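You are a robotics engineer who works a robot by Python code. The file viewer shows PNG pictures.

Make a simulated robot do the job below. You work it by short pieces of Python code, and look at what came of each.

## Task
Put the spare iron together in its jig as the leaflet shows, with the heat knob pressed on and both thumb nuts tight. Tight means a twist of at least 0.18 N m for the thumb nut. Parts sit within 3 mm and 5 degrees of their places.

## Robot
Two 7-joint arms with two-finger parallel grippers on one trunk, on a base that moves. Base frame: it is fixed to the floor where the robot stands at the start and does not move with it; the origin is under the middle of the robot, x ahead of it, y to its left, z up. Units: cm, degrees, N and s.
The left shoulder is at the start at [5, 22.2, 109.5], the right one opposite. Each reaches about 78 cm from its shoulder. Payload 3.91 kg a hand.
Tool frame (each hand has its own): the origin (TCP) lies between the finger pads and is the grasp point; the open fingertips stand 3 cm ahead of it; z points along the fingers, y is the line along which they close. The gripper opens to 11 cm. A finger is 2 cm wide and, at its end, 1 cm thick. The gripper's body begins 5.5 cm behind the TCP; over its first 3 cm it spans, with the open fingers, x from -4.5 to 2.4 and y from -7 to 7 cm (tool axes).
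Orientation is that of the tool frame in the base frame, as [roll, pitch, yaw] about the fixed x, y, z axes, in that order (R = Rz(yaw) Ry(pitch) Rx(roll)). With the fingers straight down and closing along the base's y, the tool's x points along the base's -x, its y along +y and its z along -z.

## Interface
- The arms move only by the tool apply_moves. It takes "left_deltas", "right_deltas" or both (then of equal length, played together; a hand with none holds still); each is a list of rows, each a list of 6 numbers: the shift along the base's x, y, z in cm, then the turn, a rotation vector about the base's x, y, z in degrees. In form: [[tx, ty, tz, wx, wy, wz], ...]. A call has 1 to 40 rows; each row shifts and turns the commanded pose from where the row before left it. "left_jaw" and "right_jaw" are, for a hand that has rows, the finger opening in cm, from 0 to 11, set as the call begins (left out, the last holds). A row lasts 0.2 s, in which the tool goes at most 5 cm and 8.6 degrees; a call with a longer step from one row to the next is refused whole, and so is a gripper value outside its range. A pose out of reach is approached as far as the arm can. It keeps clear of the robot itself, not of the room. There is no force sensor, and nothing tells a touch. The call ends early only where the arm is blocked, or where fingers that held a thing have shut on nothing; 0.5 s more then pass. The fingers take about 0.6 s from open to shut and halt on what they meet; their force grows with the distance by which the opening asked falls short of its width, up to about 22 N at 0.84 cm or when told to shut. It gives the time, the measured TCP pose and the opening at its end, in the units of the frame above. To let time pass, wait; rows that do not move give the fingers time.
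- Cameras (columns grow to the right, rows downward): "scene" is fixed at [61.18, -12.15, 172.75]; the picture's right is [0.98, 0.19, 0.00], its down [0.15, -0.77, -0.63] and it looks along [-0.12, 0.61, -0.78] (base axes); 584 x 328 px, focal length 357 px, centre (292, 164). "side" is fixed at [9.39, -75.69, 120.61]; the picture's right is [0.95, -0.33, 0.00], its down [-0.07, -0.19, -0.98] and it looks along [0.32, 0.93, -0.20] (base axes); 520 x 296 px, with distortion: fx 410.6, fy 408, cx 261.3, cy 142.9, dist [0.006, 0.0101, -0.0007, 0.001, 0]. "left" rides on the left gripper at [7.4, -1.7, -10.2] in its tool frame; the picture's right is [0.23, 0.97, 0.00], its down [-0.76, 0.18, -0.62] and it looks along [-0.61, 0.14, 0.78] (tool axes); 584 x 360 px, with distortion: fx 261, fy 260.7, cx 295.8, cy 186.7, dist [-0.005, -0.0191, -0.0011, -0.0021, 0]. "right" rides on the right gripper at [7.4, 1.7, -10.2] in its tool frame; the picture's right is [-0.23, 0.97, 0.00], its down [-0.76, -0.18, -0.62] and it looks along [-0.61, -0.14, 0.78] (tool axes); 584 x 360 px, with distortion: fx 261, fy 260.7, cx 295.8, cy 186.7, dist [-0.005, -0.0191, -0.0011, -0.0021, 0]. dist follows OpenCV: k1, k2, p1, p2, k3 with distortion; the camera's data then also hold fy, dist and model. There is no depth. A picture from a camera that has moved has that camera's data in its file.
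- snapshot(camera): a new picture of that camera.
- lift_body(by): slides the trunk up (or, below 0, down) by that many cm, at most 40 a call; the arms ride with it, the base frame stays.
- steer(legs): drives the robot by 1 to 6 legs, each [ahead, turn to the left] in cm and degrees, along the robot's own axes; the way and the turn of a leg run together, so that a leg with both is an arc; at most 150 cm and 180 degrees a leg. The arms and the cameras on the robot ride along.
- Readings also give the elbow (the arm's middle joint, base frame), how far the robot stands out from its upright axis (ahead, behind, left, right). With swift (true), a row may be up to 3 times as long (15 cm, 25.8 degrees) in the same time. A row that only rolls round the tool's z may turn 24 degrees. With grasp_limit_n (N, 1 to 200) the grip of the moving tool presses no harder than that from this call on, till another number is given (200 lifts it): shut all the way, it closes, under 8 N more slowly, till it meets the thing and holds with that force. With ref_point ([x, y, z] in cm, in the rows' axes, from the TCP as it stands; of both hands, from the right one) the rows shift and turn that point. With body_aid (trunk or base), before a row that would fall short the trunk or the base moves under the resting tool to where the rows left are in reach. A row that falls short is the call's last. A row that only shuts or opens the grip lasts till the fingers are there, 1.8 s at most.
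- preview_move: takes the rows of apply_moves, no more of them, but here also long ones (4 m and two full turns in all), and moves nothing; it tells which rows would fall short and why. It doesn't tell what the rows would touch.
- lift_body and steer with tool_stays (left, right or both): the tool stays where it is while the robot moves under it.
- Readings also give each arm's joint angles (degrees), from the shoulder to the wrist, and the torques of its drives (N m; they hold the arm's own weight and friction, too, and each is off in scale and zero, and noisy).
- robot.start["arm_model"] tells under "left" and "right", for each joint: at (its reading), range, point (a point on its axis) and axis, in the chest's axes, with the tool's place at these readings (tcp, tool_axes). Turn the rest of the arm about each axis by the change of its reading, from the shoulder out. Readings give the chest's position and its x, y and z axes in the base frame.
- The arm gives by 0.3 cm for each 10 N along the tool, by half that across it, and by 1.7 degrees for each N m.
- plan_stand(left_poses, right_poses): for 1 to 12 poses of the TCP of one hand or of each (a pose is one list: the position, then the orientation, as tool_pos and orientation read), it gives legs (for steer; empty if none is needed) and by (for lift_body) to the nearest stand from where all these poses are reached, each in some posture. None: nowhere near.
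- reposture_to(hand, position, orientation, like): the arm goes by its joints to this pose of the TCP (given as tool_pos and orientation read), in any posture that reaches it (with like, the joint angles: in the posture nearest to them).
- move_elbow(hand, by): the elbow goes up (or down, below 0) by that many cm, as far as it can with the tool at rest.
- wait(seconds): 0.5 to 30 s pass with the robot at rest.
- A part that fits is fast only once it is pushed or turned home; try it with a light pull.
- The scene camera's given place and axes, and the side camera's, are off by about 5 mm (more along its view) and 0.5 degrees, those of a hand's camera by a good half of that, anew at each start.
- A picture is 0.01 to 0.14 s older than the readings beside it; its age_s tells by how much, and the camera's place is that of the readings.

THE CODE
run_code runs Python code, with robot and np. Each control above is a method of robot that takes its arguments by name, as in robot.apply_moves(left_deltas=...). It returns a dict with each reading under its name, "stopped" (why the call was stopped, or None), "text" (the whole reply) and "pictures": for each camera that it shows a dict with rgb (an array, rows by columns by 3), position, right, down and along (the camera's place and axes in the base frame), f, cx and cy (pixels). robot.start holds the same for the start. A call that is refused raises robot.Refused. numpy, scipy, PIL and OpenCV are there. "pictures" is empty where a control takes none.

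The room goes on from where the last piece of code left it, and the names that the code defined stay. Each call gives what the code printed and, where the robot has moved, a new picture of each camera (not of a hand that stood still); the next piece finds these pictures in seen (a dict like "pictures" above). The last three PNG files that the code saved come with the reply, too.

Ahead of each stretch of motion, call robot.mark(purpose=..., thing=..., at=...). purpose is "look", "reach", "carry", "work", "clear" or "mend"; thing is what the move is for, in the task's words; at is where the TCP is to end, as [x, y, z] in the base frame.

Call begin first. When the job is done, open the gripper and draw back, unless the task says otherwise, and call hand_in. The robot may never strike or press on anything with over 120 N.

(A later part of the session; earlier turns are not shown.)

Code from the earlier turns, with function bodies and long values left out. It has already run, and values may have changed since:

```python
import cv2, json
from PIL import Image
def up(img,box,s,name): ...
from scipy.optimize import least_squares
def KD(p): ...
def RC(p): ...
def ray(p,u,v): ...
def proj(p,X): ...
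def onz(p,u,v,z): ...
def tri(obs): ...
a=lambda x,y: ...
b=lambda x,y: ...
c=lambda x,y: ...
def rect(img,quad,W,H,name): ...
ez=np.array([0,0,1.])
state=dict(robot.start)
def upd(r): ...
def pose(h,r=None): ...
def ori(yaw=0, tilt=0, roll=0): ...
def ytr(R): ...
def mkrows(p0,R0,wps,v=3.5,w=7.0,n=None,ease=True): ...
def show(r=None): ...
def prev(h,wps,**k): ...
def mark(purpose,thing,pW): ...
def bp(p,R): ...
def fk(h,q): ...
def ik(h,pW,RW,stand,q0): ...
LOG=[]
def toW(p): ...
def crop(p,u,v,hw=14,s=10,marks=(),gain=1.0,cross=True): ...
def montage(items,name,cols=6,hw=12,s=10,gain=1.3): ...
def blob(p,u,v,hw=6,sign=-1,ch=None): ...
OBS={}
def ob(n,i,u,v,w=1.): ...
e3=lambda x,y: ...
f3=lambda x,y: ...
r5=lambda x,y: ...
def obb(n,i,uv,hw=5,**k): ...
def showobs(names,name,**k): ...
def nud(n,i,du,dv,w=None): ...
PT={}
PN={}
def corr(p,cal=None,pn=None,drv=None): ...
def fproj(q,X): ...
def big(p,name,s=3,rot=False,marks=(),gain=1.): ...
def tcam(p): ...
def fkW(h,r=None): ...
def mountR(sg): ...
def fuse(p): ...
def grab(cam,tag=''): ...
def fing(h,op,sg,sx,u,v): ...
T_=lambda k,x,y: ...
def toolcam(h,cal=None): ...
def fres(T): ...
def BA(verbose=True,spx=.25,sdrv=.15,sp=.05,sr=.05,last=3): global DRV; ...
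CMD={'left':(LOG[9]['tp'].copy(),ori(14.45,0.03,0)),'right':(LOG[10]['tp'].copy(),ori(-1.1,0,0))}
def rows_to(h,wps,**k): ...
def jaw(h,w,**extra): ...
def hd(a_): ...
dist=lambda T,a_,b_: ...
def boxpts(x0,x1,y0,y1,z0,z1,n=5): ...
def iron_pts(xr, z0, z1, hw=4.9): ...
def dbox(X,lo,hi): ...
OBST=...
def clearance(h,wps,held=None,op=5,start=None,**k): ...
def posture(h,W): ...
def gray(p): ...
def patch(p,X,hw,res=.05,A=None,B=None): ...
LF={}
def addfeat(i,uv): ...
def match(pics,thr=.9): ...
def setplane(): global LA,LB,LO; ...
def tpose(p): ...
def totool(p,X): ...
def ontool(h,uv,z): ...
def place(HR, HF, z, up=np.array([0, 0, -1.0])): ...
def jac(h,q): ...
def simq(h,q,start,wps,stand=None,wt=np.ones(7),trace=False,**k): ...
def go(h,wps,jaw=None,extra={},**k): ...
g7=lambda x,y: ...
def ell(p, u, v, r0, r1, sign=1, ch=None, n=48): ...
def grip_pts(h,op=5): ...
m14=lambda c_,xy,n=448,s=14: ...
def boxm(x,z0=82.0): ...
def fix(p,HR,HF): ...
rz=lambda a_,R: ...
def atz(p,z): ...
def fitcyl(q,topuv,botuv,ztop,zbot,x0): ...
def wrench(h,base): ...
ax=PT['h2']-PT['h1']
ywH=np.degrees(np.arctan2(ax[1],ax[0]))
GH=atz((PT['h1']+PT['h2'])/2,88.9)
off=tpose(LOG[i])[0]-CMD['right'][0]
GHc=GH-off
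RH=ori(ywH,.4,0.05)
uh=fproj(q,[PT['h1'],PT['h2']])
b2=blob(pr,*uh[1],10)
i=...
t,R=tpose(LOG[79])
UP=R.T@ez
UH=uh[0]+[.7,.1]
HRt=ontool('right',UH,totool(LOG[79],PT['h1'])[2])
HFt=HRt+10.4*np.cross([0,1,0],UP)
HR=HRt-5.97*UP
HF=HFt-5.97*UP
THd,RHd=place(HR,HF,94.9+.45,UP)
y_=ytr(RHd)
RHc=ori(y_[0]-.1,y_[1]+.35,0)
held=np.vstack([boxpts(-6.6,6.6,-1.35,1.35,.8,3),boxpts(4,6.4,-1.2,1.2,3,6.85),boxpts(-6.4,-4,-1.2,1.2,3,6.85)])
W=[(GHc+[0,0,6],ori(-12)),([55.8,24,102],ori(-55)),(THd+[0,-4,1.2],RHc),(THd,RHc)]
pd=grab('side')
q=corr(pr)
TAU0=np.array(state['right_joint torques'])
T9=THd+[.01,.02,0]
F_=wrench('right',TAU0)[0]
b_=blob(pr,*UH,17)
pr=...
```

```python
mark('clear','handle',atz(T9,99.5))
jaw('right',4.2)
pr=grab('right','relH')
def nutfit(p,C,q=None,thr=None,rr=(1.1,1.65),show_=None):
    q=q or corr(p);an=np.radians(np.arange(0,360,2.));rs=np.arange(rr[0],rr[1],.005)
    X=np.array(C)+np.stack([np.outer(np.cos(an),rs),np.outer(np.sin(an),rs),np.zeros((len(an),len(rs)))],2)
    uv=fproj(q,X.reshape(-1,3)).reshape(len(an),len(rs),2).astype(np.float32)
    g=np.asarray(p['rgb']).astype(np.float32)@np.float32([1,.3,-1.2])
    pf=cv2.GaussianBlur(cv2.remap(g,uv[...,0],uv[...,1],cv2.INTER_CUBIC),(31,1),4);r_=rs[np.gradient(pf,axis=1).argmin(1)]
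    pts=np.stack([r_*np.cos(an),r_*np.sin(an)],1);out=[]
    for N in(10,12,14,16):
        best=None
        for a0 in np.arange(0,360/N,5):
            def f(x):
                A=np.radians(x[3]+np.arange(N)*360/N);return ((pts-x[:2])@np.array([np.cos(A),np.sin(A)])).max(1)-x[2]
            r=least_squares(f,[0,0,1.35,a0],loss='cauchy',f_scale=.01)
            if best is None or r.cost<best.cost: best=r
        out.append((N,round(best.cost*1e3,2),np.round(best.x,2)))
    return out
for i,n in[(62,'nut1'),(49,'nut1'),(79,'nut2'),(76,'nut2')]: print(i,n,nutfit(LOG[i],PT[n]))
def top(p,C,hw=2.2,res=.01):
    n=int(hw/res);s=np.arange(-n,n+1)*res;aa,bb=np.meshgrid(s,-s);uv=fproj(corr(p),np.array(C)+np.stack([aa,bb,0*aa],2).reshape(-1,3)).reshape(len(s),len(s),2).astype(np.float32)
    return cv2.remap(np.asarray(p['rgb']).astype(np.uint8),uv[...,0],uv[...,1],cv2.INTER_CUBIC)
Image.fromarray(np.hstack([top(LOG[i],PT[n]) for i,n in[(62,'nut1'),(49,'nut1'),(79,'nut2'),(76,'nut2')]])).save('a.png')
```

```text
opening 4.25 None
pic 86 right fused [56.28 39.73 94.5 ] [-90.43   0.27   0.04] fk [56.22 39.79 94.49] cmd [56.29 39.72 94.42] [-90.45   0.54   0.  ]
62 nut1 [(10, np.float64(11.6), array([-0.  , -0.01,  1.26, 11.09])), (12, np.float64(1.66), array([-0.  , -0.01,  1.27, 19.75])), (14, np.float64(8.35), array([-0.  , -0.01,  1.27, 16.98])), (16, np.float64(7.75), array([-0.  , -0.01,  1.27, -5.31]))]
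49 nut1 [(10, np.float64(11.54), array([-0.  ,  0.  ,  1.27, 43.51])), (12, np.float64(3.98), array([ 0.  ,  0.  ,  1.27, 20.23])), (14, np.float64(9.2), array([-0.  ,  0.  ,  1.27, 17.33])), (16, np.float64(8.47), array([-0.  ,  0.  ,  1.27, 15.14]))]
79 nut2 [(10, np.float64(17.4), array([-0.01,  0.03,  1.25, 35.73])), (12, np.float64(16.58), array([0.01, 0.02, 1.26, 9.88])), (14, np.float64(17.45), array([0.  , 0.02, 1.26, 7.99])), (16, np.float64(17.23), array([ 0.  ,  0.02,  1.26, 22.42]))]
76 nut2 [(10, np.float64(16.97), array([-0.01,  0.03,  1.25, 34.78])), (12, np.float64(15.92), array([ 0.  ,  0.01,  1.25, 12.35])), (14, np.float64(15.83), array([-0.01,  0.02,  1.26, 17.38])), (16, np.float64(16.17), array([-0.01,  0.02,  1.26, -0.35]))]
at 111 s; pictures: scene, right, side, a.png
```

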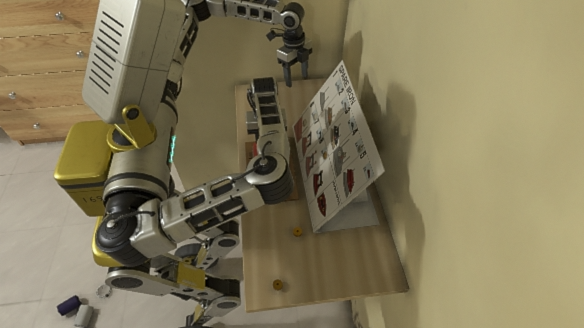

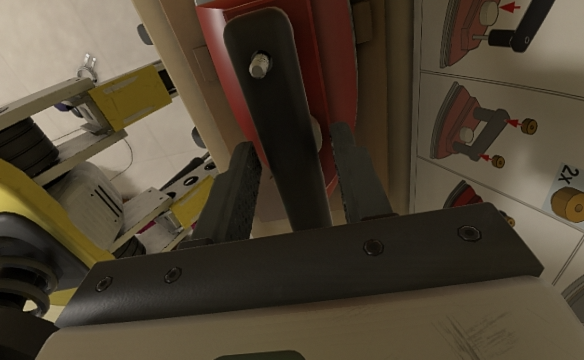

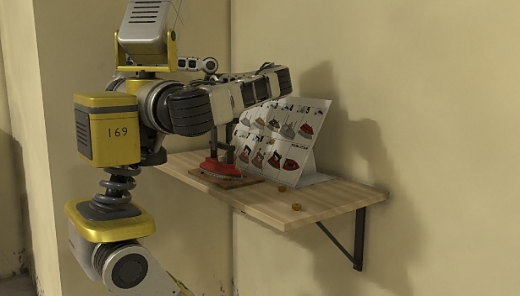

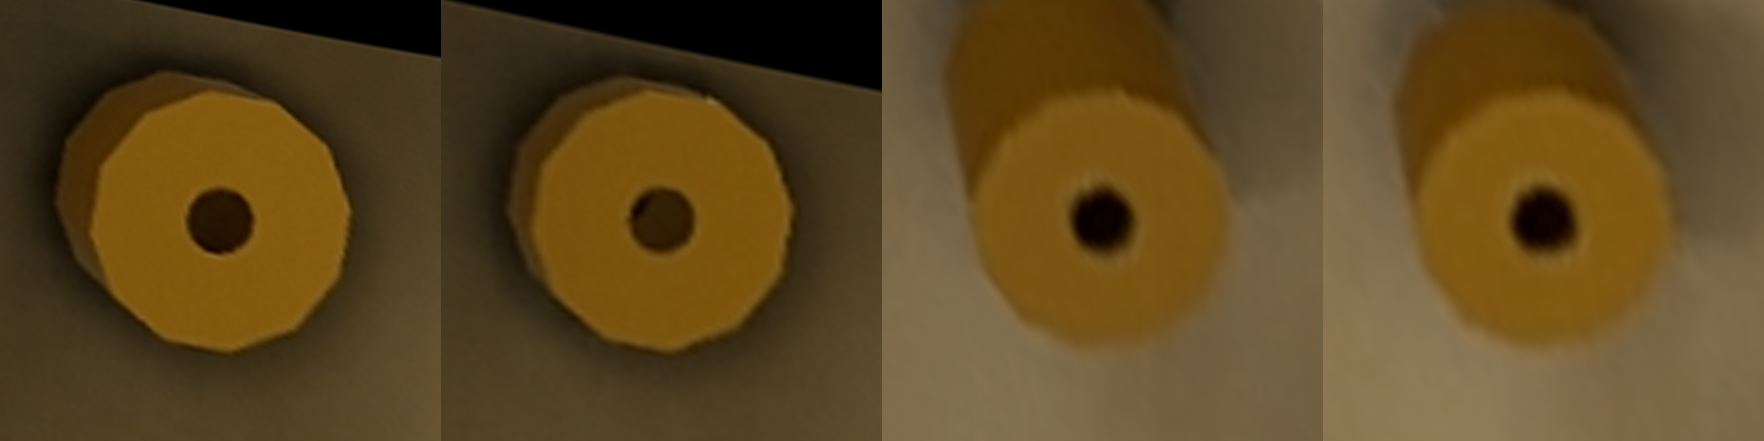

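```python
OBST['handle']=([54.9,33,87.6],[57.7,46.4,93.65])
GN=atz(PT['nut1'],85.28);RN=ori(-10)
W=[(atz(T9,99),ori(-88)),([59,28,99.5],ori(-55)),(GN+[-.3,.5,8],ori(-16)),(GN+[0,0,2.2],RN)]
clearance('right',W,op=4.2,w=8)
mark('reach','thumb nut',GN)
go('right',W,w=8,jaw=3.8);show()
pr=grab('right','hoverN1');i=pr['i'];q=corr(pr);uv=fproj(q,PT['nut1'])[0];e_=ell(pr,*blob(pr,*uv,10),2.5,8);print(uv,e_)
match([i]);big(pr,'a.png',marks=[uv],gain=1.3)
```

```text
13 rows {'leaf': (3.3, 12), 'wallB': (20.6, 11), 'wallL': (32.7, 1), 'rodF': (1.5, 3), 'rodR': (3.9, 0), 'red': (4.9, 0), 'handle': (0.0, 0), 'jig': (6.4, 12), 'other': (7.9, 0)}
t 113.8 stopped None
left [68.  63.  99.9] [-51.8   5.9  -0.1] open 6.54 elbow [ 39.51  74.16 119.85] 
   q [-43.1, 118.2, 44.3, 92.6, 113.0, -81.7, -29.2] tau [10.4, 6.68, 5.55, -2.3, 0.04, -0.01, 0.0]
right [61.86 14.92 87.52] [-10.   -0.4   0.1] open 3.87 elbow [ 52.   -11.83 108.8 ] 
   q [88.4, 35.8, -94.0, 109.7, -92.5, 85.8, -97.2] tau [12.55, -0.1, 7.22, 0.33, -0.07, -0.12, 0.15]
pic 87 right fused [61.86 14.87 87.51] [-9.92 -0.39  0.1 ] fk [61.82 14.94 87.52] cmd [61.83 14.85 87.48] [-10.  -0.   0.]
[292.9  137.46] (array([292.96, 136.65]), (9.6, 10.9))
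87 []
at 114 s; pictures: scene, right, side, a.png
```

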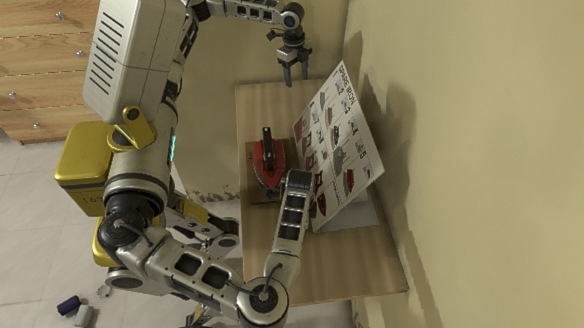

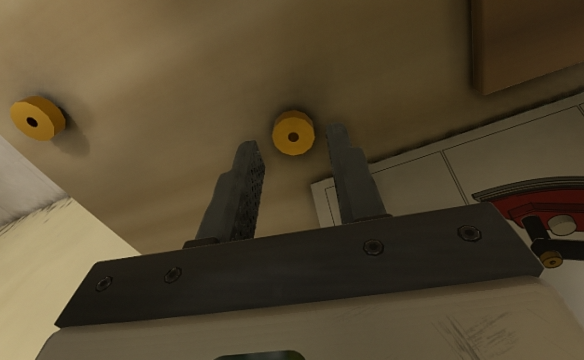

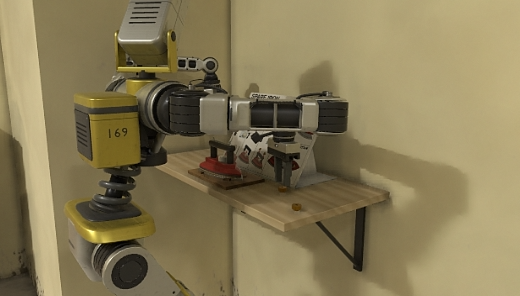

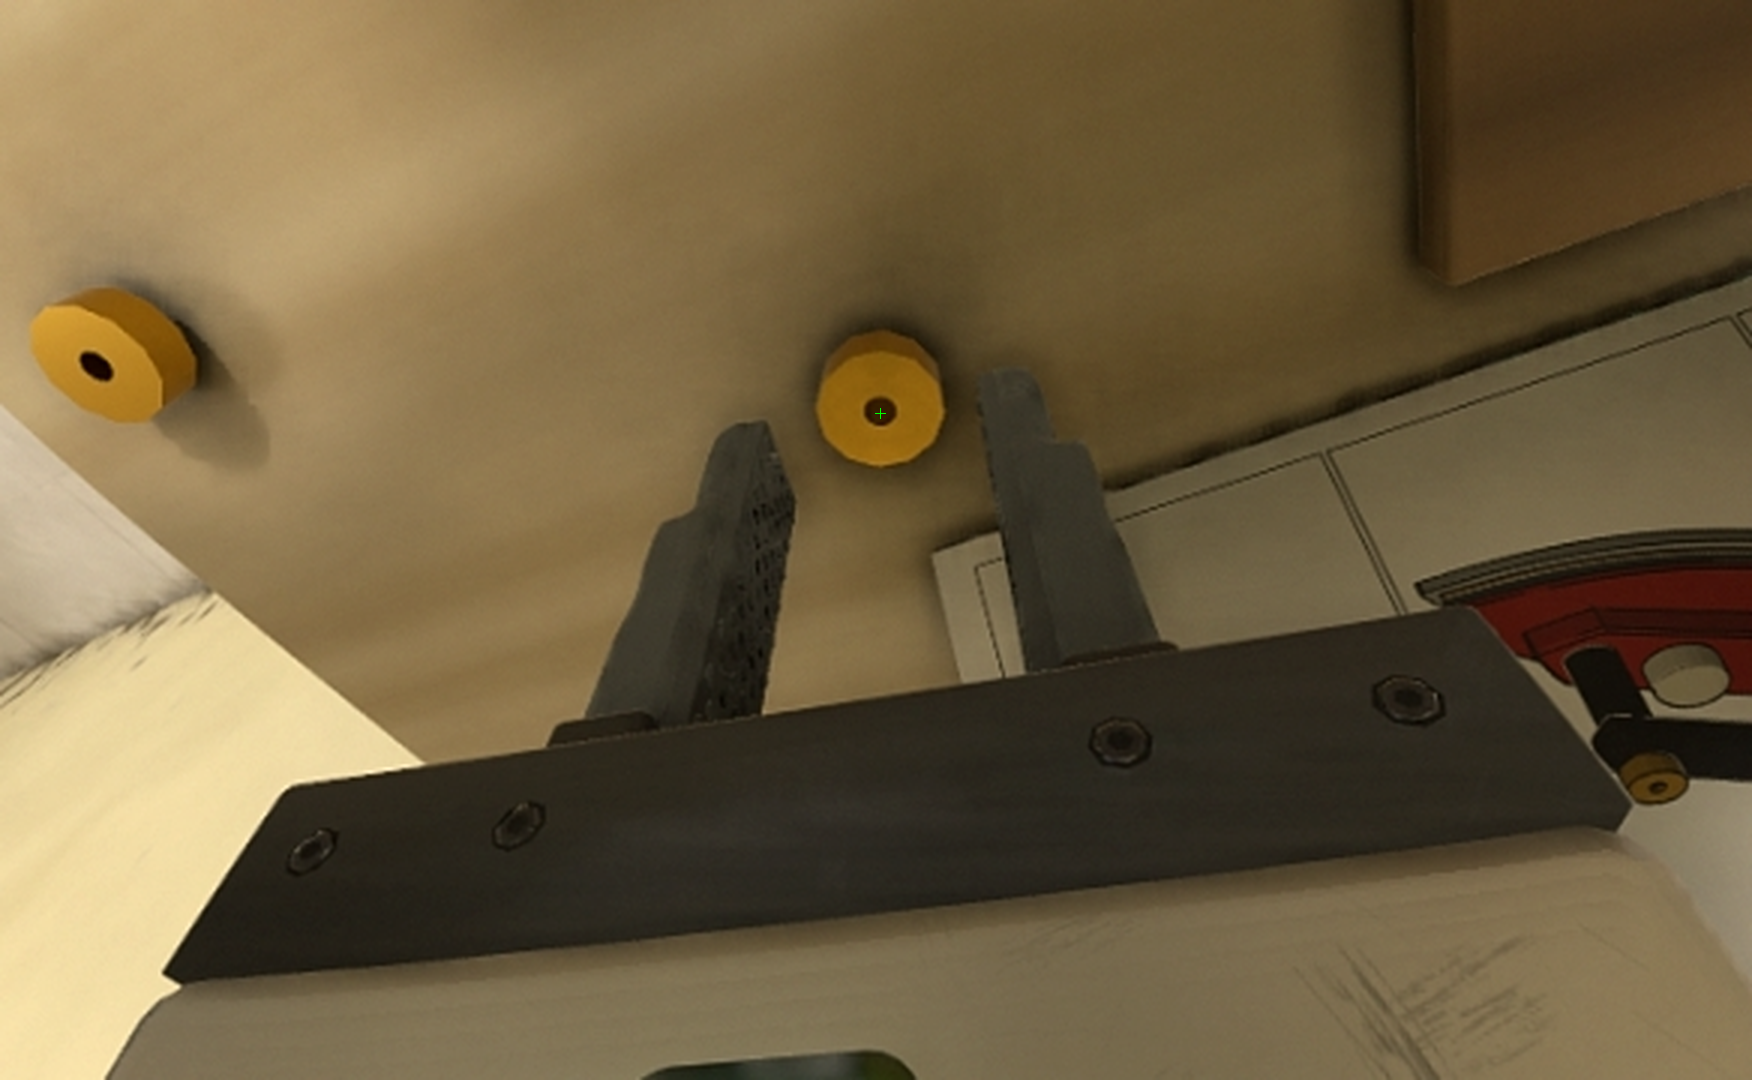

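```python
ob('nut1',87,*e_[0]);ob('nut2',87,*ell(LOG[87],*e3(95,366),2.5,8)[0]);BA(['nut1','nut2'],last=1);print(nutfit(LOG[87],PT['nut2'])[1],nutfit(LOG[87],PT['nut1'])[1])
t,R=tpose(LOG[87]);e=PT['nut1']-(t+R@[0,0,1.98]);GNc=CMD['right'][0]+e;print(e)
go('right',[(GNc,RN)],v=1.2)
pr=grab('right','preN1');q=corr(pr);uv=fproj(q,PT['nut1'])[0];e_=ell(pr,*blob(pr,*uv,10),3,9);ob('nut1',pr['i'],*e_[0]);zN=totool(pr,PT['nut1'])[2];NT=ontool('right',e_[0],zN);print(NT)
if abs(NT[0])<.06 and abs(NT[1])<.2:
    jaw('right',0,grasp_limit_n=12);pr=grab('right','gripN1');e_=ell(pr,*blob(pr,*uv,10),3,9);print(ontool('right',e_[0],zN),e_)
montage([('N',pr,*e_[0])],'a.png',cols=1,hw=50,s=8,gain=1.5)
```

```text
left [-0.04 -0.23  0.11  0.15 -0.29 -0.17] +- [0.01 0.04 0.04 0.05 0.04 0.04]
right [ 0.2  -0.03  0.03  0.03  0.12  0.17] +- [0.02 0.04 0.04 0.05 0.04 0.04]
drv [ 0.01  0.04 -0.04] cost 282.1 n 647
20 left rms 0.32 [-0.07 -0.01  0.01  0.03 -0.01  0.02] [('FT', array([ 0.1, -1.2]))]
21 left rms 0.25 [ 0.02 -0.02  0.02 -0.05 -0.01 -0.01] [('L26', array([0.6, 0.6]))]
87 right rms 0.08 [ 0.05 -0.02  0.01 -0.01 -0.    0.02] []
nut1 [61.83 14.86 83.34] +- [0.03 0.02 0.06]
nut2 [54.74  0.77 83.34] +- [0.03 0.04 0.06]
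(12, np.float64(8.19), array([-0.01,  0.01,  1.26,  6.58])) (12, np.float64(12.37), array([ 0.01,  0.  ,  1.26, 20.3 ]))
[-0.07  0.   -2.19]
pic 88 right fused [61.82 14.88 85.32] [-9.97 -0.46  0.09] fk [61.8  14.9  85.36] cmd [61.77 14.85 85.29] [-10.  -0.   0.]
[-0.01 -0.01  1.97]
opening 2.43 None
pic 89 right fused [61.83 14.88 85.31] [-9.98 -0.44  0.07] fk [61.8  14.9  85.37] cmd [61.77 14.85 85.29] [-10.  -0.   0.]
[-0.02  0.    1.97] (array([293.  , 156.64]), (10.3, 12.1))
at 116 s; pictures: scene, right, side, a.png
```

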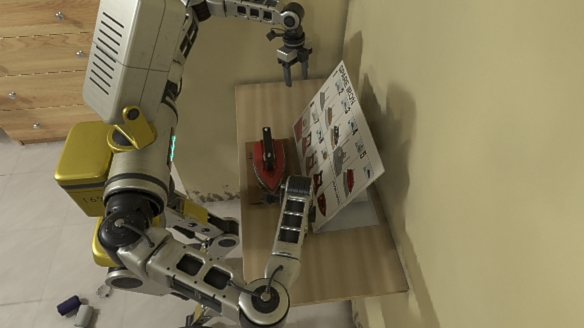

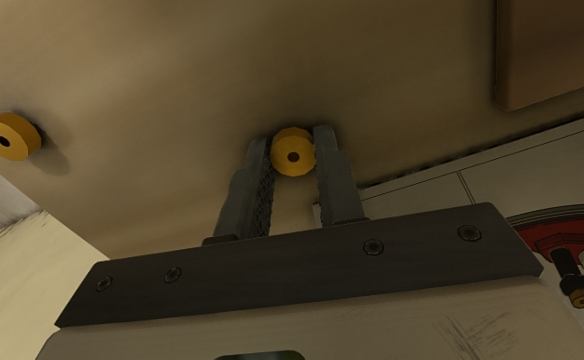

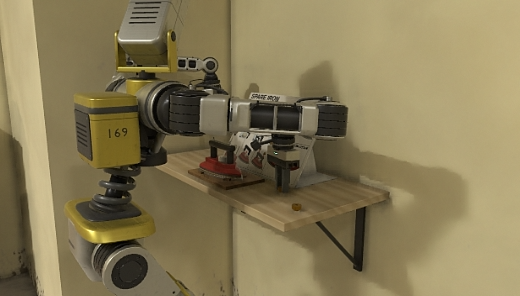

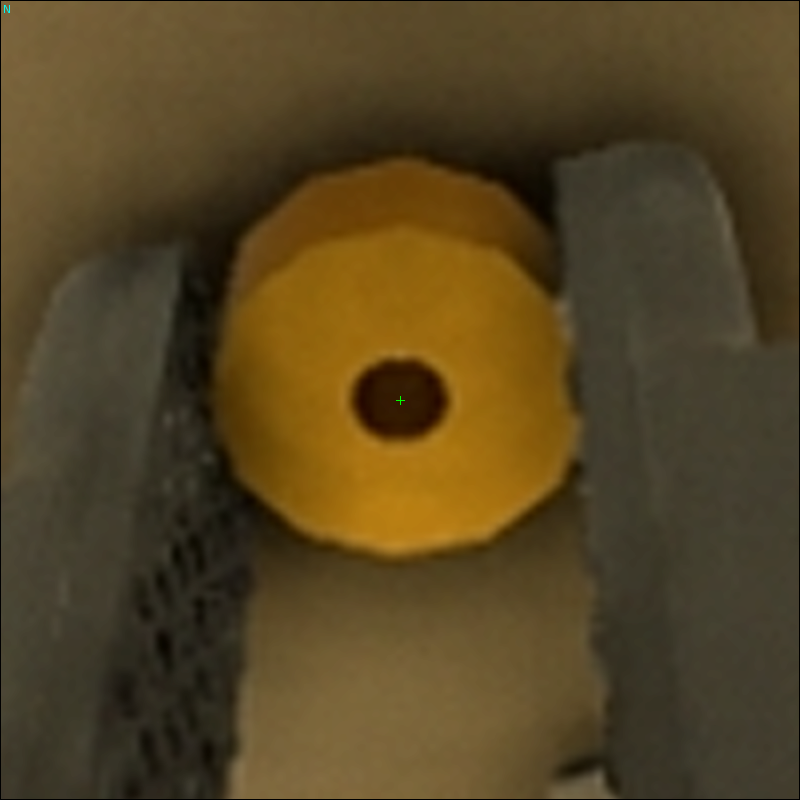

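```python
UN=e_[0].copy();NB=np.array([-.02,0,1.97])-1.37*(tpose(LOG[89])[1].T@ez);print(NB)
Y0=70
TN=atz(PT['RT'],101.8)
W=[(GNc+[-.5,.3,7],ori(0)),([58,28,101],ori(35)),(TN,ori(Y0))]
clearance('right',W,boxpts(-1.3,1.3,-1.3,1.3,1.9,3.4,3),op=2.5,w=8)
Wt=[(atz(TN,97),ori(y)) for y in(Y0,Y0-80,Y0-160,Y0-240,Y0-330)]
clearance('right',Wt,op=2.5,start=W[-1],w=8)
rows=rows_to('right',W,w=8)+[[0,0,-4.8,0,0,0]]+[[0,0,0,0,0,-110]]*3
print(robot.preview_move(right_deltas=rows)['text'])
mark('carry','thumb nut',atz(TN,98.2))
go('right',W,w=8);show();print(state['text'])
pr=grab('right','overN1');match([pr['i']]);q=corr(pr);uv=fproj(q,PT['RT'])[0]
big(pr,'a.png',marks=fproj(q,[PT['RT'],PT['FT']]),gain=1.5)
montage([('RT',pr,*uv),('N',pr,*UN)],'b.png',cols=2,hw=20,s=12,gain=1.5)
```

```text
[-0.03 -0.    3.34]
13 rows {'leaf': (2.8, 0), 'wallB': (20.8, 0), 'wallL': (32.1, 12), 'rodF': (3.1, 8), 'rodR': (3.5, 12), 'red': (7.1, 0), 'handle': (4.2, 8), 'jig': (7.1, 0), 'other': (8.9, 12)}
44 rows {'leaf': (11.4, 30), 'wallB': (20.9, 31), 'wallL': (27.0, 19), 'rodF': (7.7, 37), 'rodR': (0.0, 1), 'red': (6.3, 43), 'handle': (0.3, 1), 'jig': (9.0, 1), 'other': (3.3, 23)}
every row is in reach
t 118.9 stopped None
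left [68.   62.97 99.9 ] [-51.8   5.9  -0.1] open 6.54 elbow [ 39.53  73.96 119.62] 
   q [-43.1, 118.2, 44.3, 92.6, 113.0, -81.7, -29.2] tau [10.45, 6.04, 5.34, -2.17, 0.07, 0.02, -0.03]
right [ 56.25  45.08 101.83] [69.9 -0.1 -0.1] open 2.43 elbow [ 52.99  16.94 116.15] 
   q [103.5, -21.8, -81.1, 65.1, -80.2, 98.8, -162.4] tau [11.8, 2.82, 6.87, -0.65, -0.09, -0.12, 0.11]
clock: 118.9
left_tool_pos: [44.08, 81.53, 99.9]
left_orientation: [-179.9, 5.9, 147.0]
left_opening: 6.54
left_joint angles: [-43.1, 118.2, 44.3, 92.6, 113.0, -81.7, -29.2]
left_joint torques: [10.45, 6.04, 5.34, -2.17, 0.07, 0.02, -0.03]
left_elbow: [13.59, 82.75, 119.62]
right_tool_pos: [38.72, 60.8, 101.83]
right_orientation: [-179.9, -0.1, -91.3]
right_opening: 2.43
right_joint angles: [103.5, -21.8, -81.1, 65.1, -80.2, 98.8, -162.4]
right_joint torques: [11.8, 2.82, 6.87, -0.65, -0.09, -0.12, 0.11]
right_elbow: [44.7, 33.11, 116.15]
right joints allow a turn about the tool's z of: [270.0, -10.0]
trunk travel left (down, up): [-33.8, 14.5]
robot x, y, heading: [12.18, 32.37, 17.7]
stands out: [50.7, 29.3, 54.6, 29.3]
chest position: [12.33, 32.33, 109.6]
chest axes: [[0.9528, 0.3035, 0.0], [-0.3035, 0.9528, 0.0001], [0.0001, -0.0001, 1.0]]
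pic 90 right fused [ 56.24  44.98 101.83] [69.97 -0.15 -0.09] fk [ 56.21  44.93 101.84] cmd [ 56.3   44.91 101.8 ] [70. -0.  0.]
90 ['L1', 'L9', 'L18', 'L19', 'L20', 'L27']
at 119 s; pictures: scene, right, side, a.png, b.png
```

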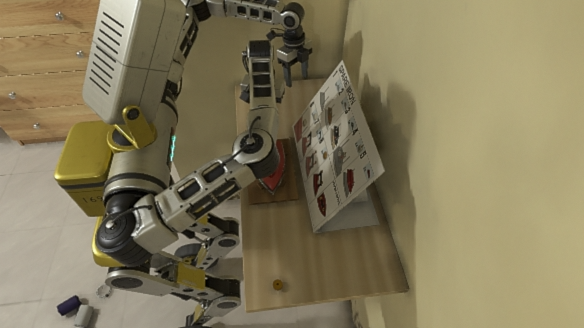

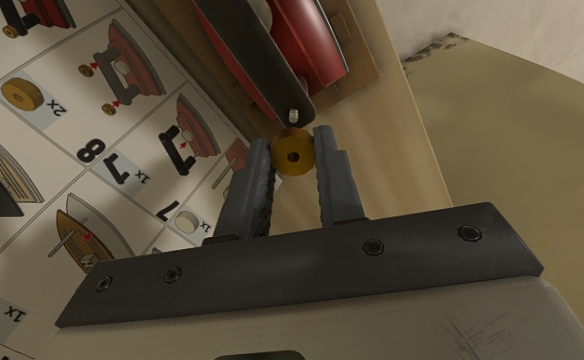

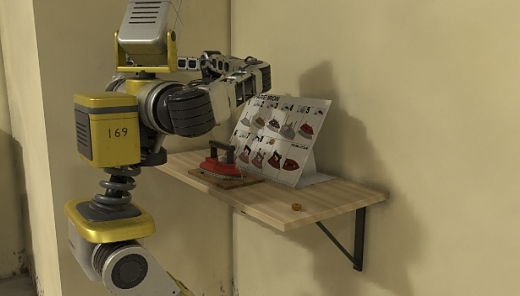

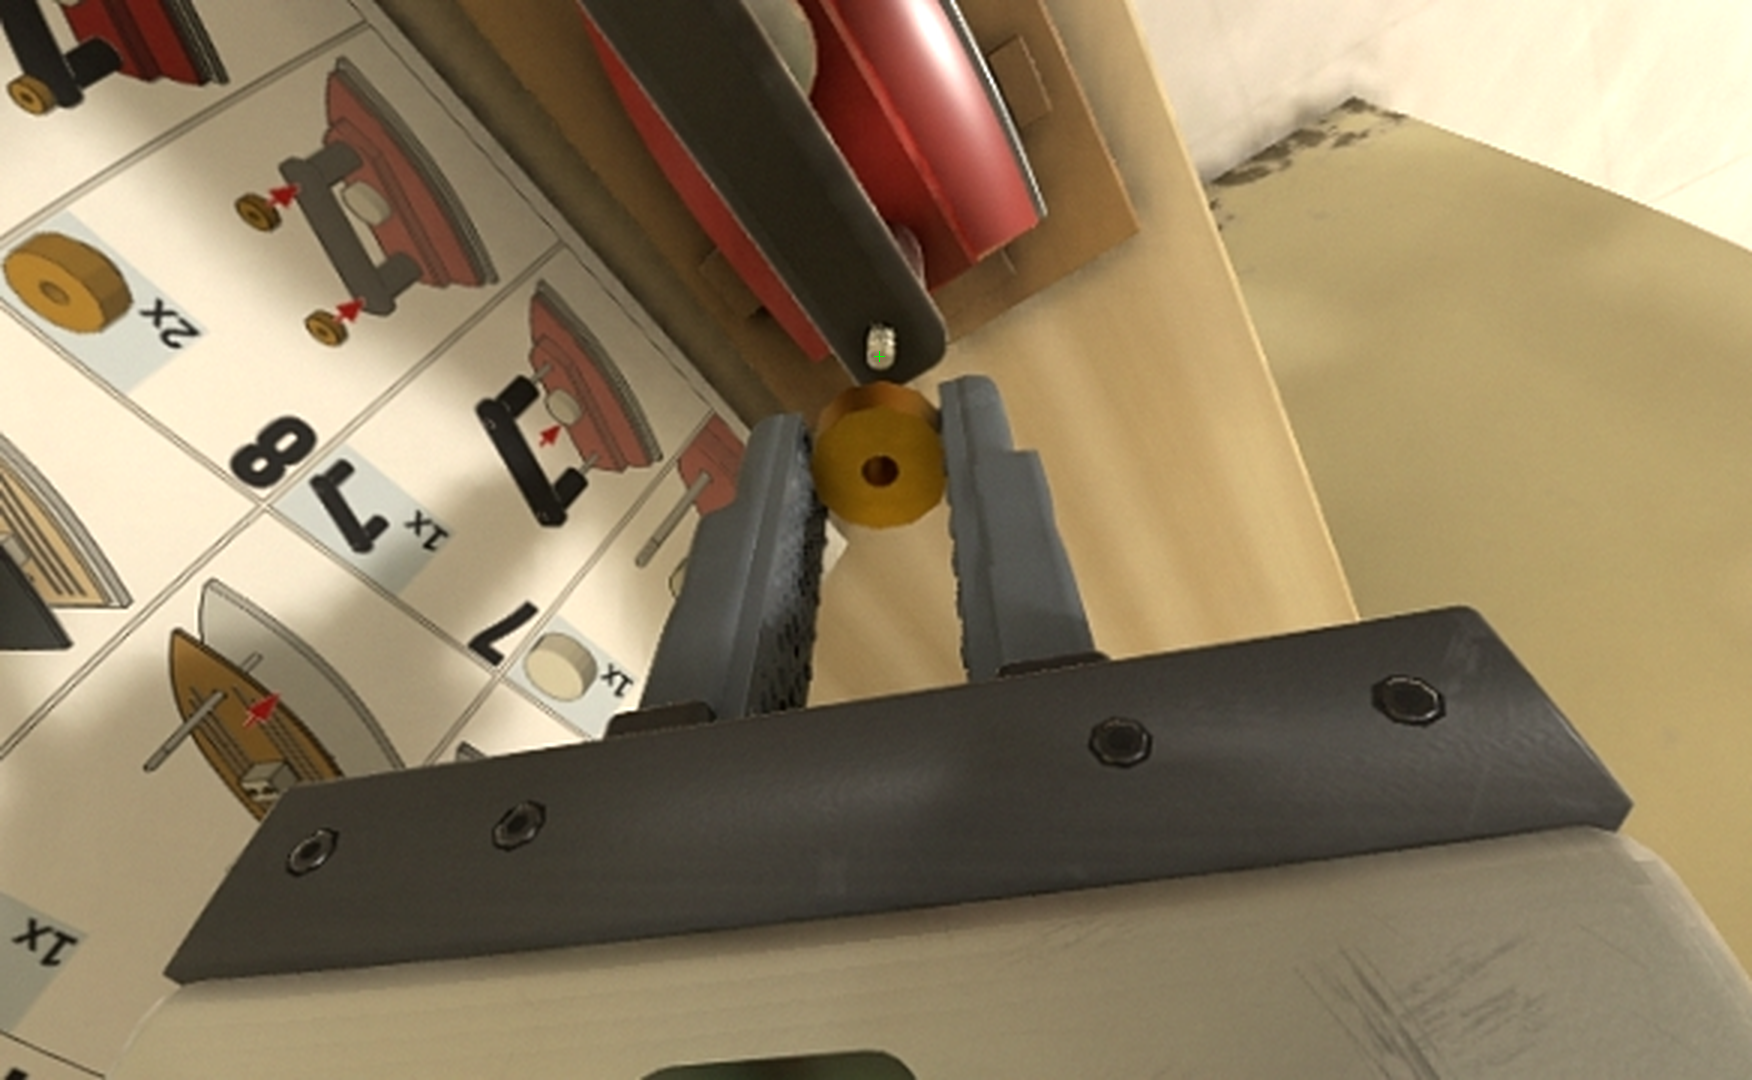

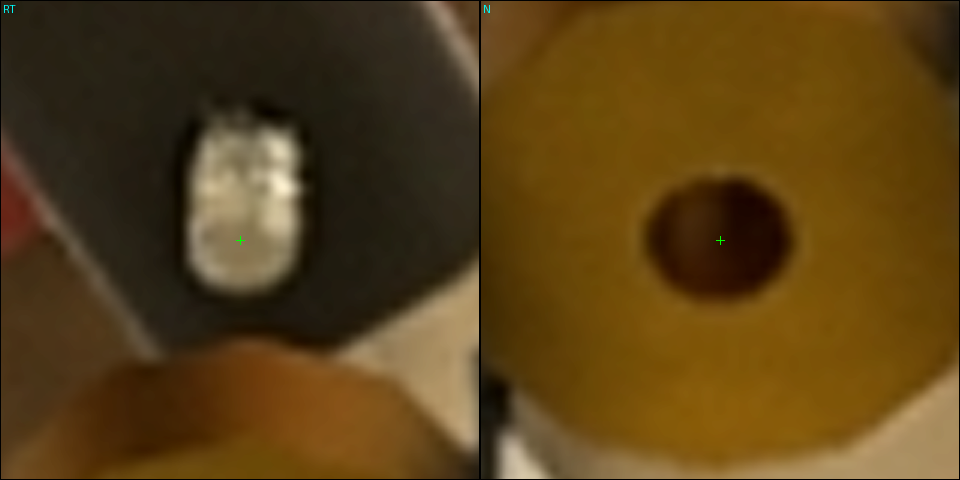

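```python
ob('RT',90,*(uv+[.1,1.2]),.7);ob('RT',84,*e3(774,214),.6)
import io,contextlib
def qBA(names=()):
    s=io.StringIO()
    with contextlib.redirect_stdout(s): BA(list(names),last=1)
    print('\n'.join(s.getvalue().strip().split('\n')[-1-len(names):]))
qBA(['RT','FT'])
t,R=tpose(LOG[90]);e=PT['RT']-(t+R@NB);print(e)
go('right',[(CMD['right'][0]+e+[0,0,.22],ori(Y0))],v=1.3)
pr=grab('right','overN1b');match([pr['i']]);qBA();t,R=tpose(pr);e=PT['RT']-(t+R@NB);print('to go',e);show()
pl=grab('left','seeN');montage([('L',pl,30,135)],'b.png',cols=1,hw=32,s=10,gain=1.6)
```

```text
90 right rms 0.17 [-0.03 -0.03 -0.03 -0.01  0.    0.03] []
FT [56.23 34.52 94.9 ] +- [0.02 0.02 0.06]
RT [56.3  44.92 94.9 ] +- [0.01 0.01 0.05]
[ 0.07 -0.05 -3.56]
pic 91 right fused [56.32 44.88 98.42] [69.82 -0.18  0.01] fk [56.32 44.94 98.44] cmd [56.37 44.87 98.46] [70. -0.  0.]
91 ['L1', 'L18', 'L19', 'L20', 'L27']
91 right rms 0.1 [ 0.02  0.03  0.05  0.   -0.01  0.01] []
to go [-0.05 -0.01 -0.23]
t 120.0 stopped None
left [68.   63.   99.89] [-51.8   5.9  -0.2] open 6.54 elbow [ 39.46  74.1  119.87] 
   q [-43.1, 118.2, 44.3, 92.6, 113.0, -81.7, -29.2] tau [10.63, 6.2, 5.49, -2.07, 0.05, 0.0, -0.03]
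right [56.3  44.92 98.39] [69.9 -0.3 -0.1] open 2.43 elbow [ 53.39  16.58 114.29] 
   q [99.9, -21.2, -84.3, 67.4, -82.3, 95.6, -161.6] tau [11.82, 2.27, 6.92, -1.39, -0.04, -0.05, 0.16]
pic 92 left fused [67.98 63.07 99.91] [-51.73   5.87  -0.02] fk [67.98 63.11 99.99] cmd [ 68.  63. 100.] [-52.   6.   0.]
at 120 s; pictures: scene, right, side, b.png
```

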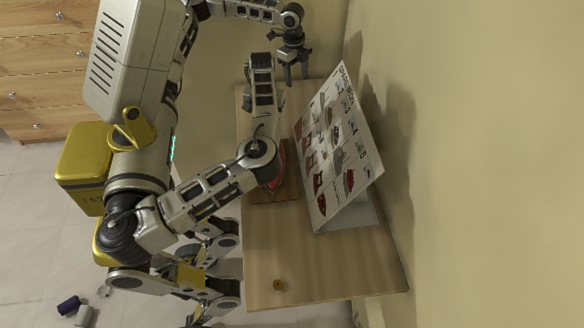

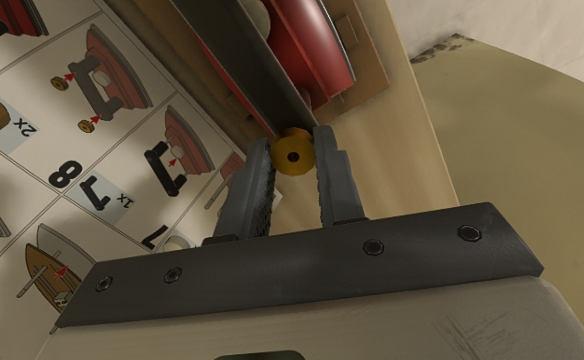

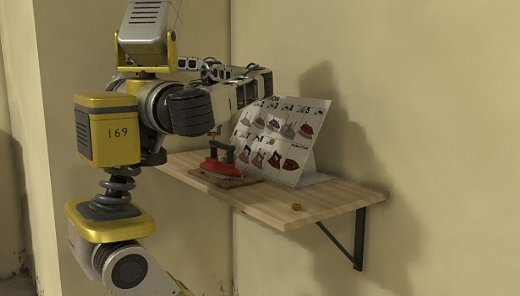

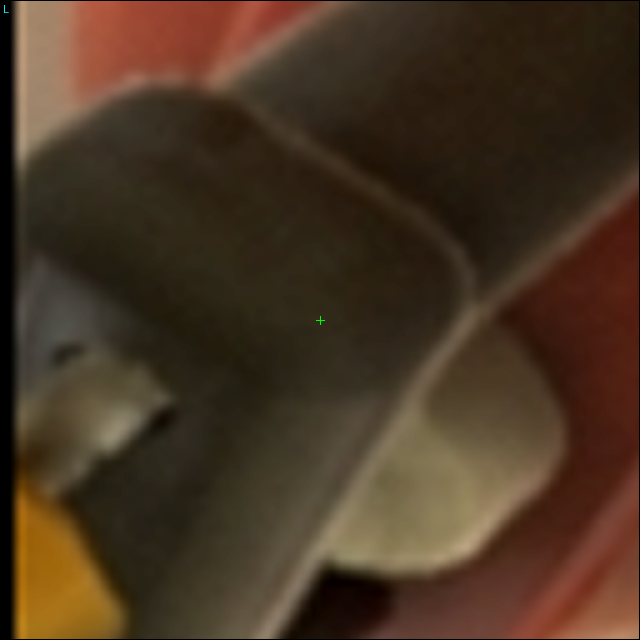

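```python
TAU0=np.array(state['right_joint torques']);TN1=CMD['right'][0]+[-.04,-.01,0]
def status(rod,tag='',ba=True):
    p=grab('right',tag)
    if ba:
        with contextlib.redirect_stdout(io.StringIO()): match([p['i']])
        ns=[n for n in LF if p['i'] in OBS[n]]
        if len(ns)>=3:
            X=np.array([PT[n] for n in ns]);U_=np.array([OBS[n].pop(p['i'])[:2] for n in ns])
            r=least_squares(lambda x:np.concatenate([((fproj(corr(p,pn=x),X)-U_)/.2).ravel(),x/.05]),np.zeros(6));PN[p['i']]=r.x
        else:
            for n in ns: OBS[n].pop(p['i'])
    t,R=tpose(p);F_,d=wrench('right',TAU0);b_=ell(p,*blob(p,*UN,10,ch=[1,0,-1]),3,9,ch=[1,0,-1])[0]
    print(' nut bottom - rod top',t+R@NB-PT[rod],'z-cmd',round(t[2]-CMD['right'][0][2],2),'F',F_,'tau7',state['right_joint torques'][6],'q7',state['right_joint angles'][6],'open',state['right_opening'],'hole px',b_-UN)
    return p
mark('work','thumb nut',atz(TN1,97.0))
go('right',[(TN1+[0,0,-.68],ori(Y0))],v=.25)
pr=status('RT','seatN1')
pl=grab('left','seeN');montage([('L',pl,30,135),('R',pr,*UN)],'b.png',cols=2,hw=32,s=10,gain=1.6)
```

```text
pic 93 right fused [56.3  44.99 97.9 ] [69.84 -0.1  -0.05] fk [56.3  44.97 97.89] cmd [56.33 44.86 97.78] [70. -0.  0.]
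 nut bottom - rod top [ 0.04  0.05 -0.34] z-cmd 0.12 F [1.42 0.35 0.7 ] tau7 0.16 q7 -161.4 open 2.43 hole px [-0.01 -0.02]
pic 94 left fused [67.98 63.07 99.9 ] [-51.74   5.87  -0.02] fk [67.98 63.11 99.98] cmd [ 68.  63. 100.] [-52.   6.   0.]
at 121 s; pictures: scene, right, side, b.png
```

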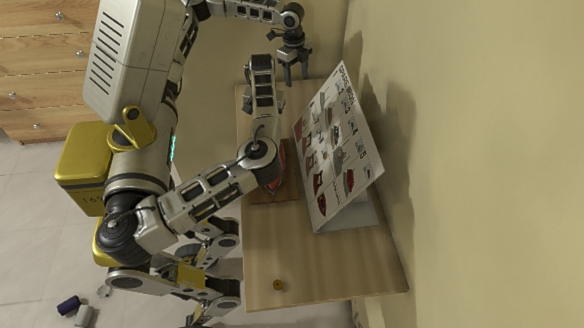

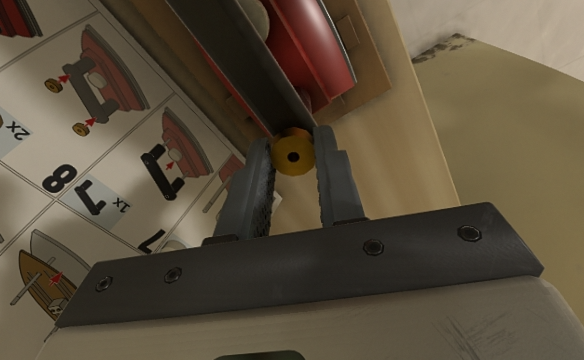

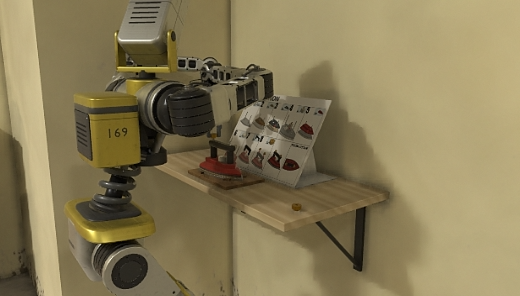

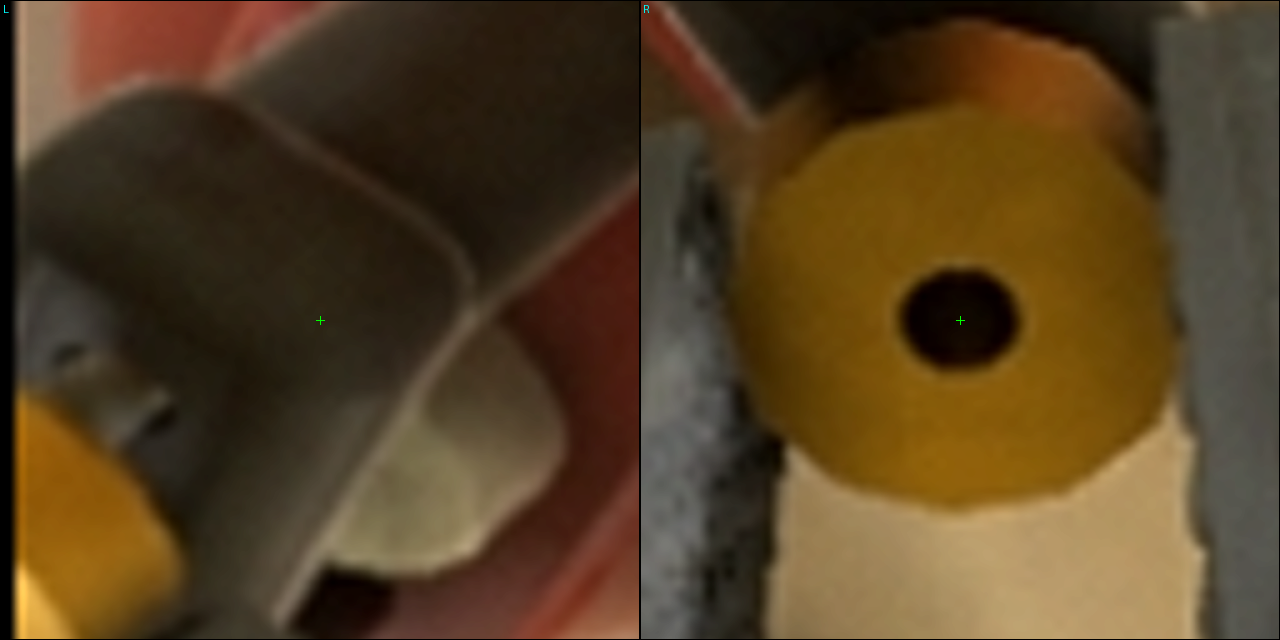

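```python
YAW=[Y0]
def spin(ang,dz=0,jaw=None,step=23.8,**extra):
    n=int(np.ceil(abs(ang)/step));rows=[[0,0,dz/n,0,0,ang/n] for _ in range(n)];kw=dict(extra)
    if jaw is not None: kw['right_jaw']=jaw
    r=upd(robot.apply_moves(right_deltas=rows,**kw));YAW[0]+=ang
    CMD['right']=(CMD['right'][0]+[0,0,dz],rz(ang,CMD['right'][1]))
    if r['stopped'] or 'reach' in r['text']:
        print('STOP',r['text']);CMD['right']=((pose('right')[0]+fkW('right')[0])/2,pose('right')[1])
    return r
go('right',[(CMD['right'][0]+[-.02,-.02,-.15],ori(Y0))],n=1)
pr=status('RT','pushN1')
spin(-165)
pr=status('RT','spin1')
pl=grab('left','seeN');montage([('L',pl,30,135),('R',pr,*UN)],'b.png',cols=2,hw=32,s=10,gain=1.6)
```

```text
pic 95 right fused [56.29 44.92 97.69] [69.83 -0.09 -0.12] fk [56.31 44.9  97.74] cmd [56.31 44.84 97.63] [70. -0.  0.]
 nut bottom - rod top [ 0.01  0.   -0.54] z-cmd 0.07 F [1.17 0.62 0.45] tau7 0.09 q7 -161.3 open 2.43 hole px [-0.04  0.05]
pic 96 right fused [56.28 44.87 97.69] [-94.81  -0.27  -0.36] fk [56.3  44.89 97.7 ] cmd [56.31 44.84 97.63] [-95.  -0.   0.]
 nut bottom - rod top [-0.01 -0.02 -0.52] z-cmd 0.09 F [-1.11  1.16 -0.79] tau7 0.15 q7 2.0 open 2.43 hole px [ 0.01 -0.02]
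pic 97 left fused [67.98 63.07 99.91] [-51.74   5.87  -0.02] fk [67.98 63.11 99.99] cmd [ 68.  63. 100.] [-52.   6.   0.]
at 123 s; pictures: scene, right, side, b.png
```

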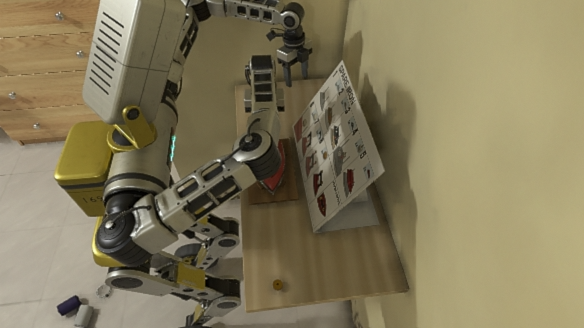

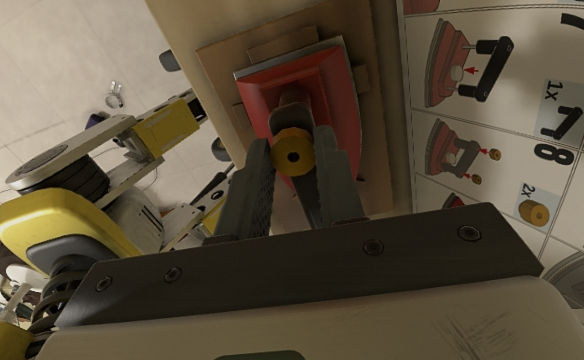

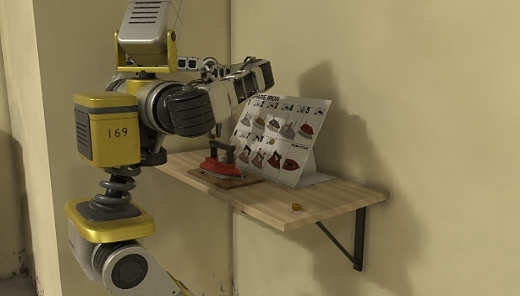

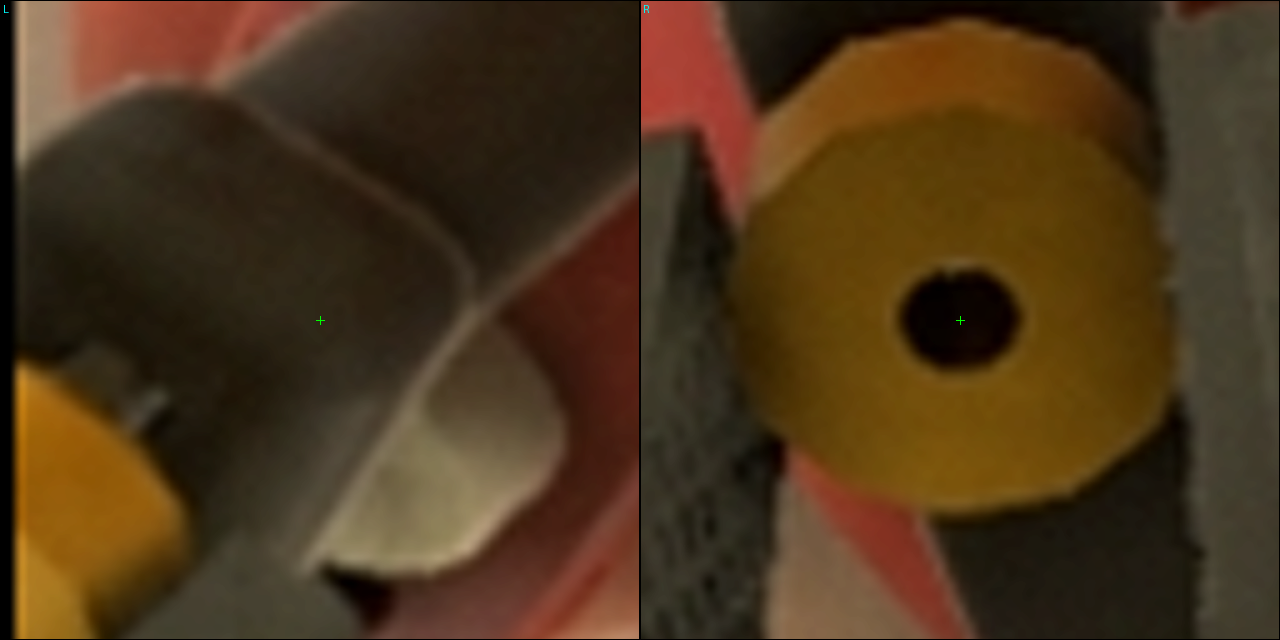

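```python
go('right',[(CMD['right'][0]+[0,.01,-.35],CMD['right'][1])],n=2)
pr=status('RT','pushN1b')
pl=grab('left','seeN');montage([('L',pl,30,135),('R',pr,*UN)],'b.png',cols=2,hw=32,s=10,gain=1.6)
try: print(robot.preview_move(right_deltas=[[0,0,-.02,0,0,-23]])['text'])
except robot.Refused as ex_: print(ex_)
```

```text
pic 98 right fused [56.31 44.93 97.4 ] [-94.81  -0.14  -0.42] fk [56.3  44.93 97.44] cmd [56.31 44.85 97.28] [-95.  -0.   0.]
 nut bottom - rod top [ 0.   -0.02 -0.76] z-cmd 0.2 F [ 0.2   1.69 -0.94] tau7 0.16 q7 2.2 open 2.43 hole px [-0.09 -0.11]
pic 99 left fused [67.98 63.07 99.9 ] [-51.74   5.87  -0.02] fk [67.98 63.12 99.98] cmd [ 68.  63. 100.] [-52.   6.   0.]
every row is in reach
at 124 s; pictures: scene, side, b.png
```

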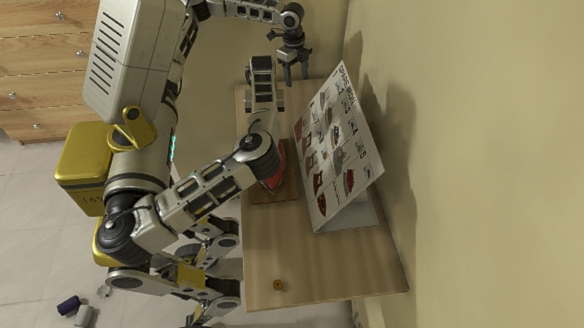

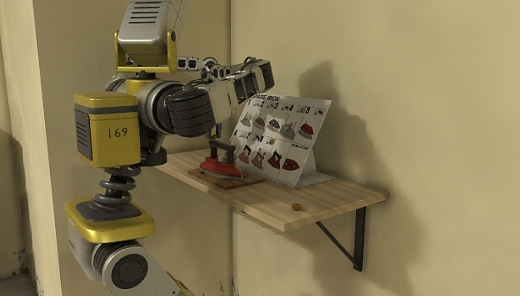

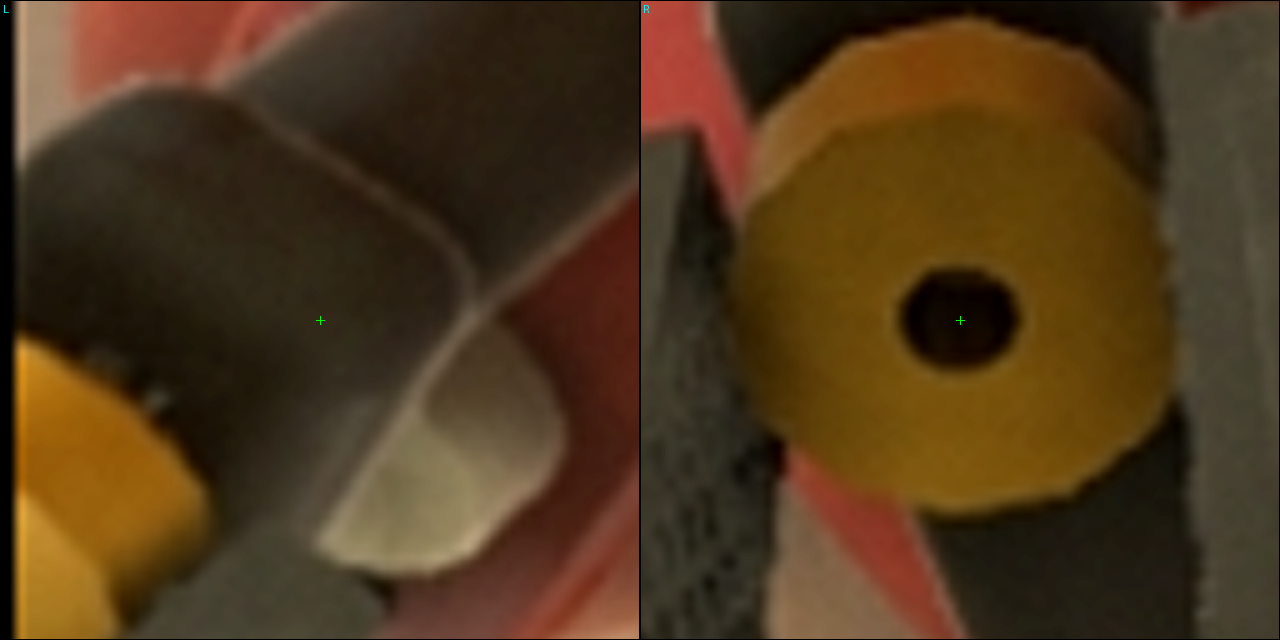

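```python
def nutz(p):
    # height of the lower rim of the nut's knurl on the side that faces the left camera
    q=corr(LOG[94]);d=q['position']-PT['RT'];a0=np.degrees(np.arctan2(d[1],d[0]));zs=np.arange(93.5,96.2,.01);out=[]
    g=np.asarray(p['rgb']).astype(np.float32)@np.float32([1,0,-1.3])
    for da in np.arange(-5,31,5):
        X=atz(PT['RT'],0)+1.29*hd(a0+da)+np.outer(zs,ez);uv=fproj(q,X).astype(np.float32)
        pf=cv2.GaussianBlur(cv2.remap(g,uv[None,:,0],uv[None,:,1],cv2.INTER_CUBIC,borderMode=cv2.BORDER_REPLICATE),(31,1),4)[0];out.append(zs[np.gradient(pf).argmax()])
    return round(float(np.median(out)),2)
print([nutz(LOG[i]) for i in(92,94,97,99)])
spin(-165,-.2)
pr=status('RT','spin2')
pl=grab('left','seeN');print(nutz(pl));montage([('L',pl,30,135),('R',pr,*UN)],'b.png',cols=2,hw=32,s=10,gain=1.6)
```

```text
[95.92, 94.9, 94.72, 94.48]
pic 100 right fused [56.26 44.94 97.29] [99.64 -0.01 -0.39] fk [56.26 45.02 97.29] cmd [56.31 44.85 97.08] [100.  -0.   0.]
 nut bottom - rod top [-0.04  0.11 -0.89] z-cmd 0.27 F [-4.26  5.36  5.21] tau7 0.15 q7 163.5 open 2.37 hole px [-0.03 -0.05]
pic 101 left fused [67.98 63.1  99.88] [-51.74   5.89  -0.01] fk [68.02 63.21 99.88] cmd [ 68.  63. 100.] [-52.   6.   0.]
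94.35
at 126 s; pictures: scene, right, side, b.png
```

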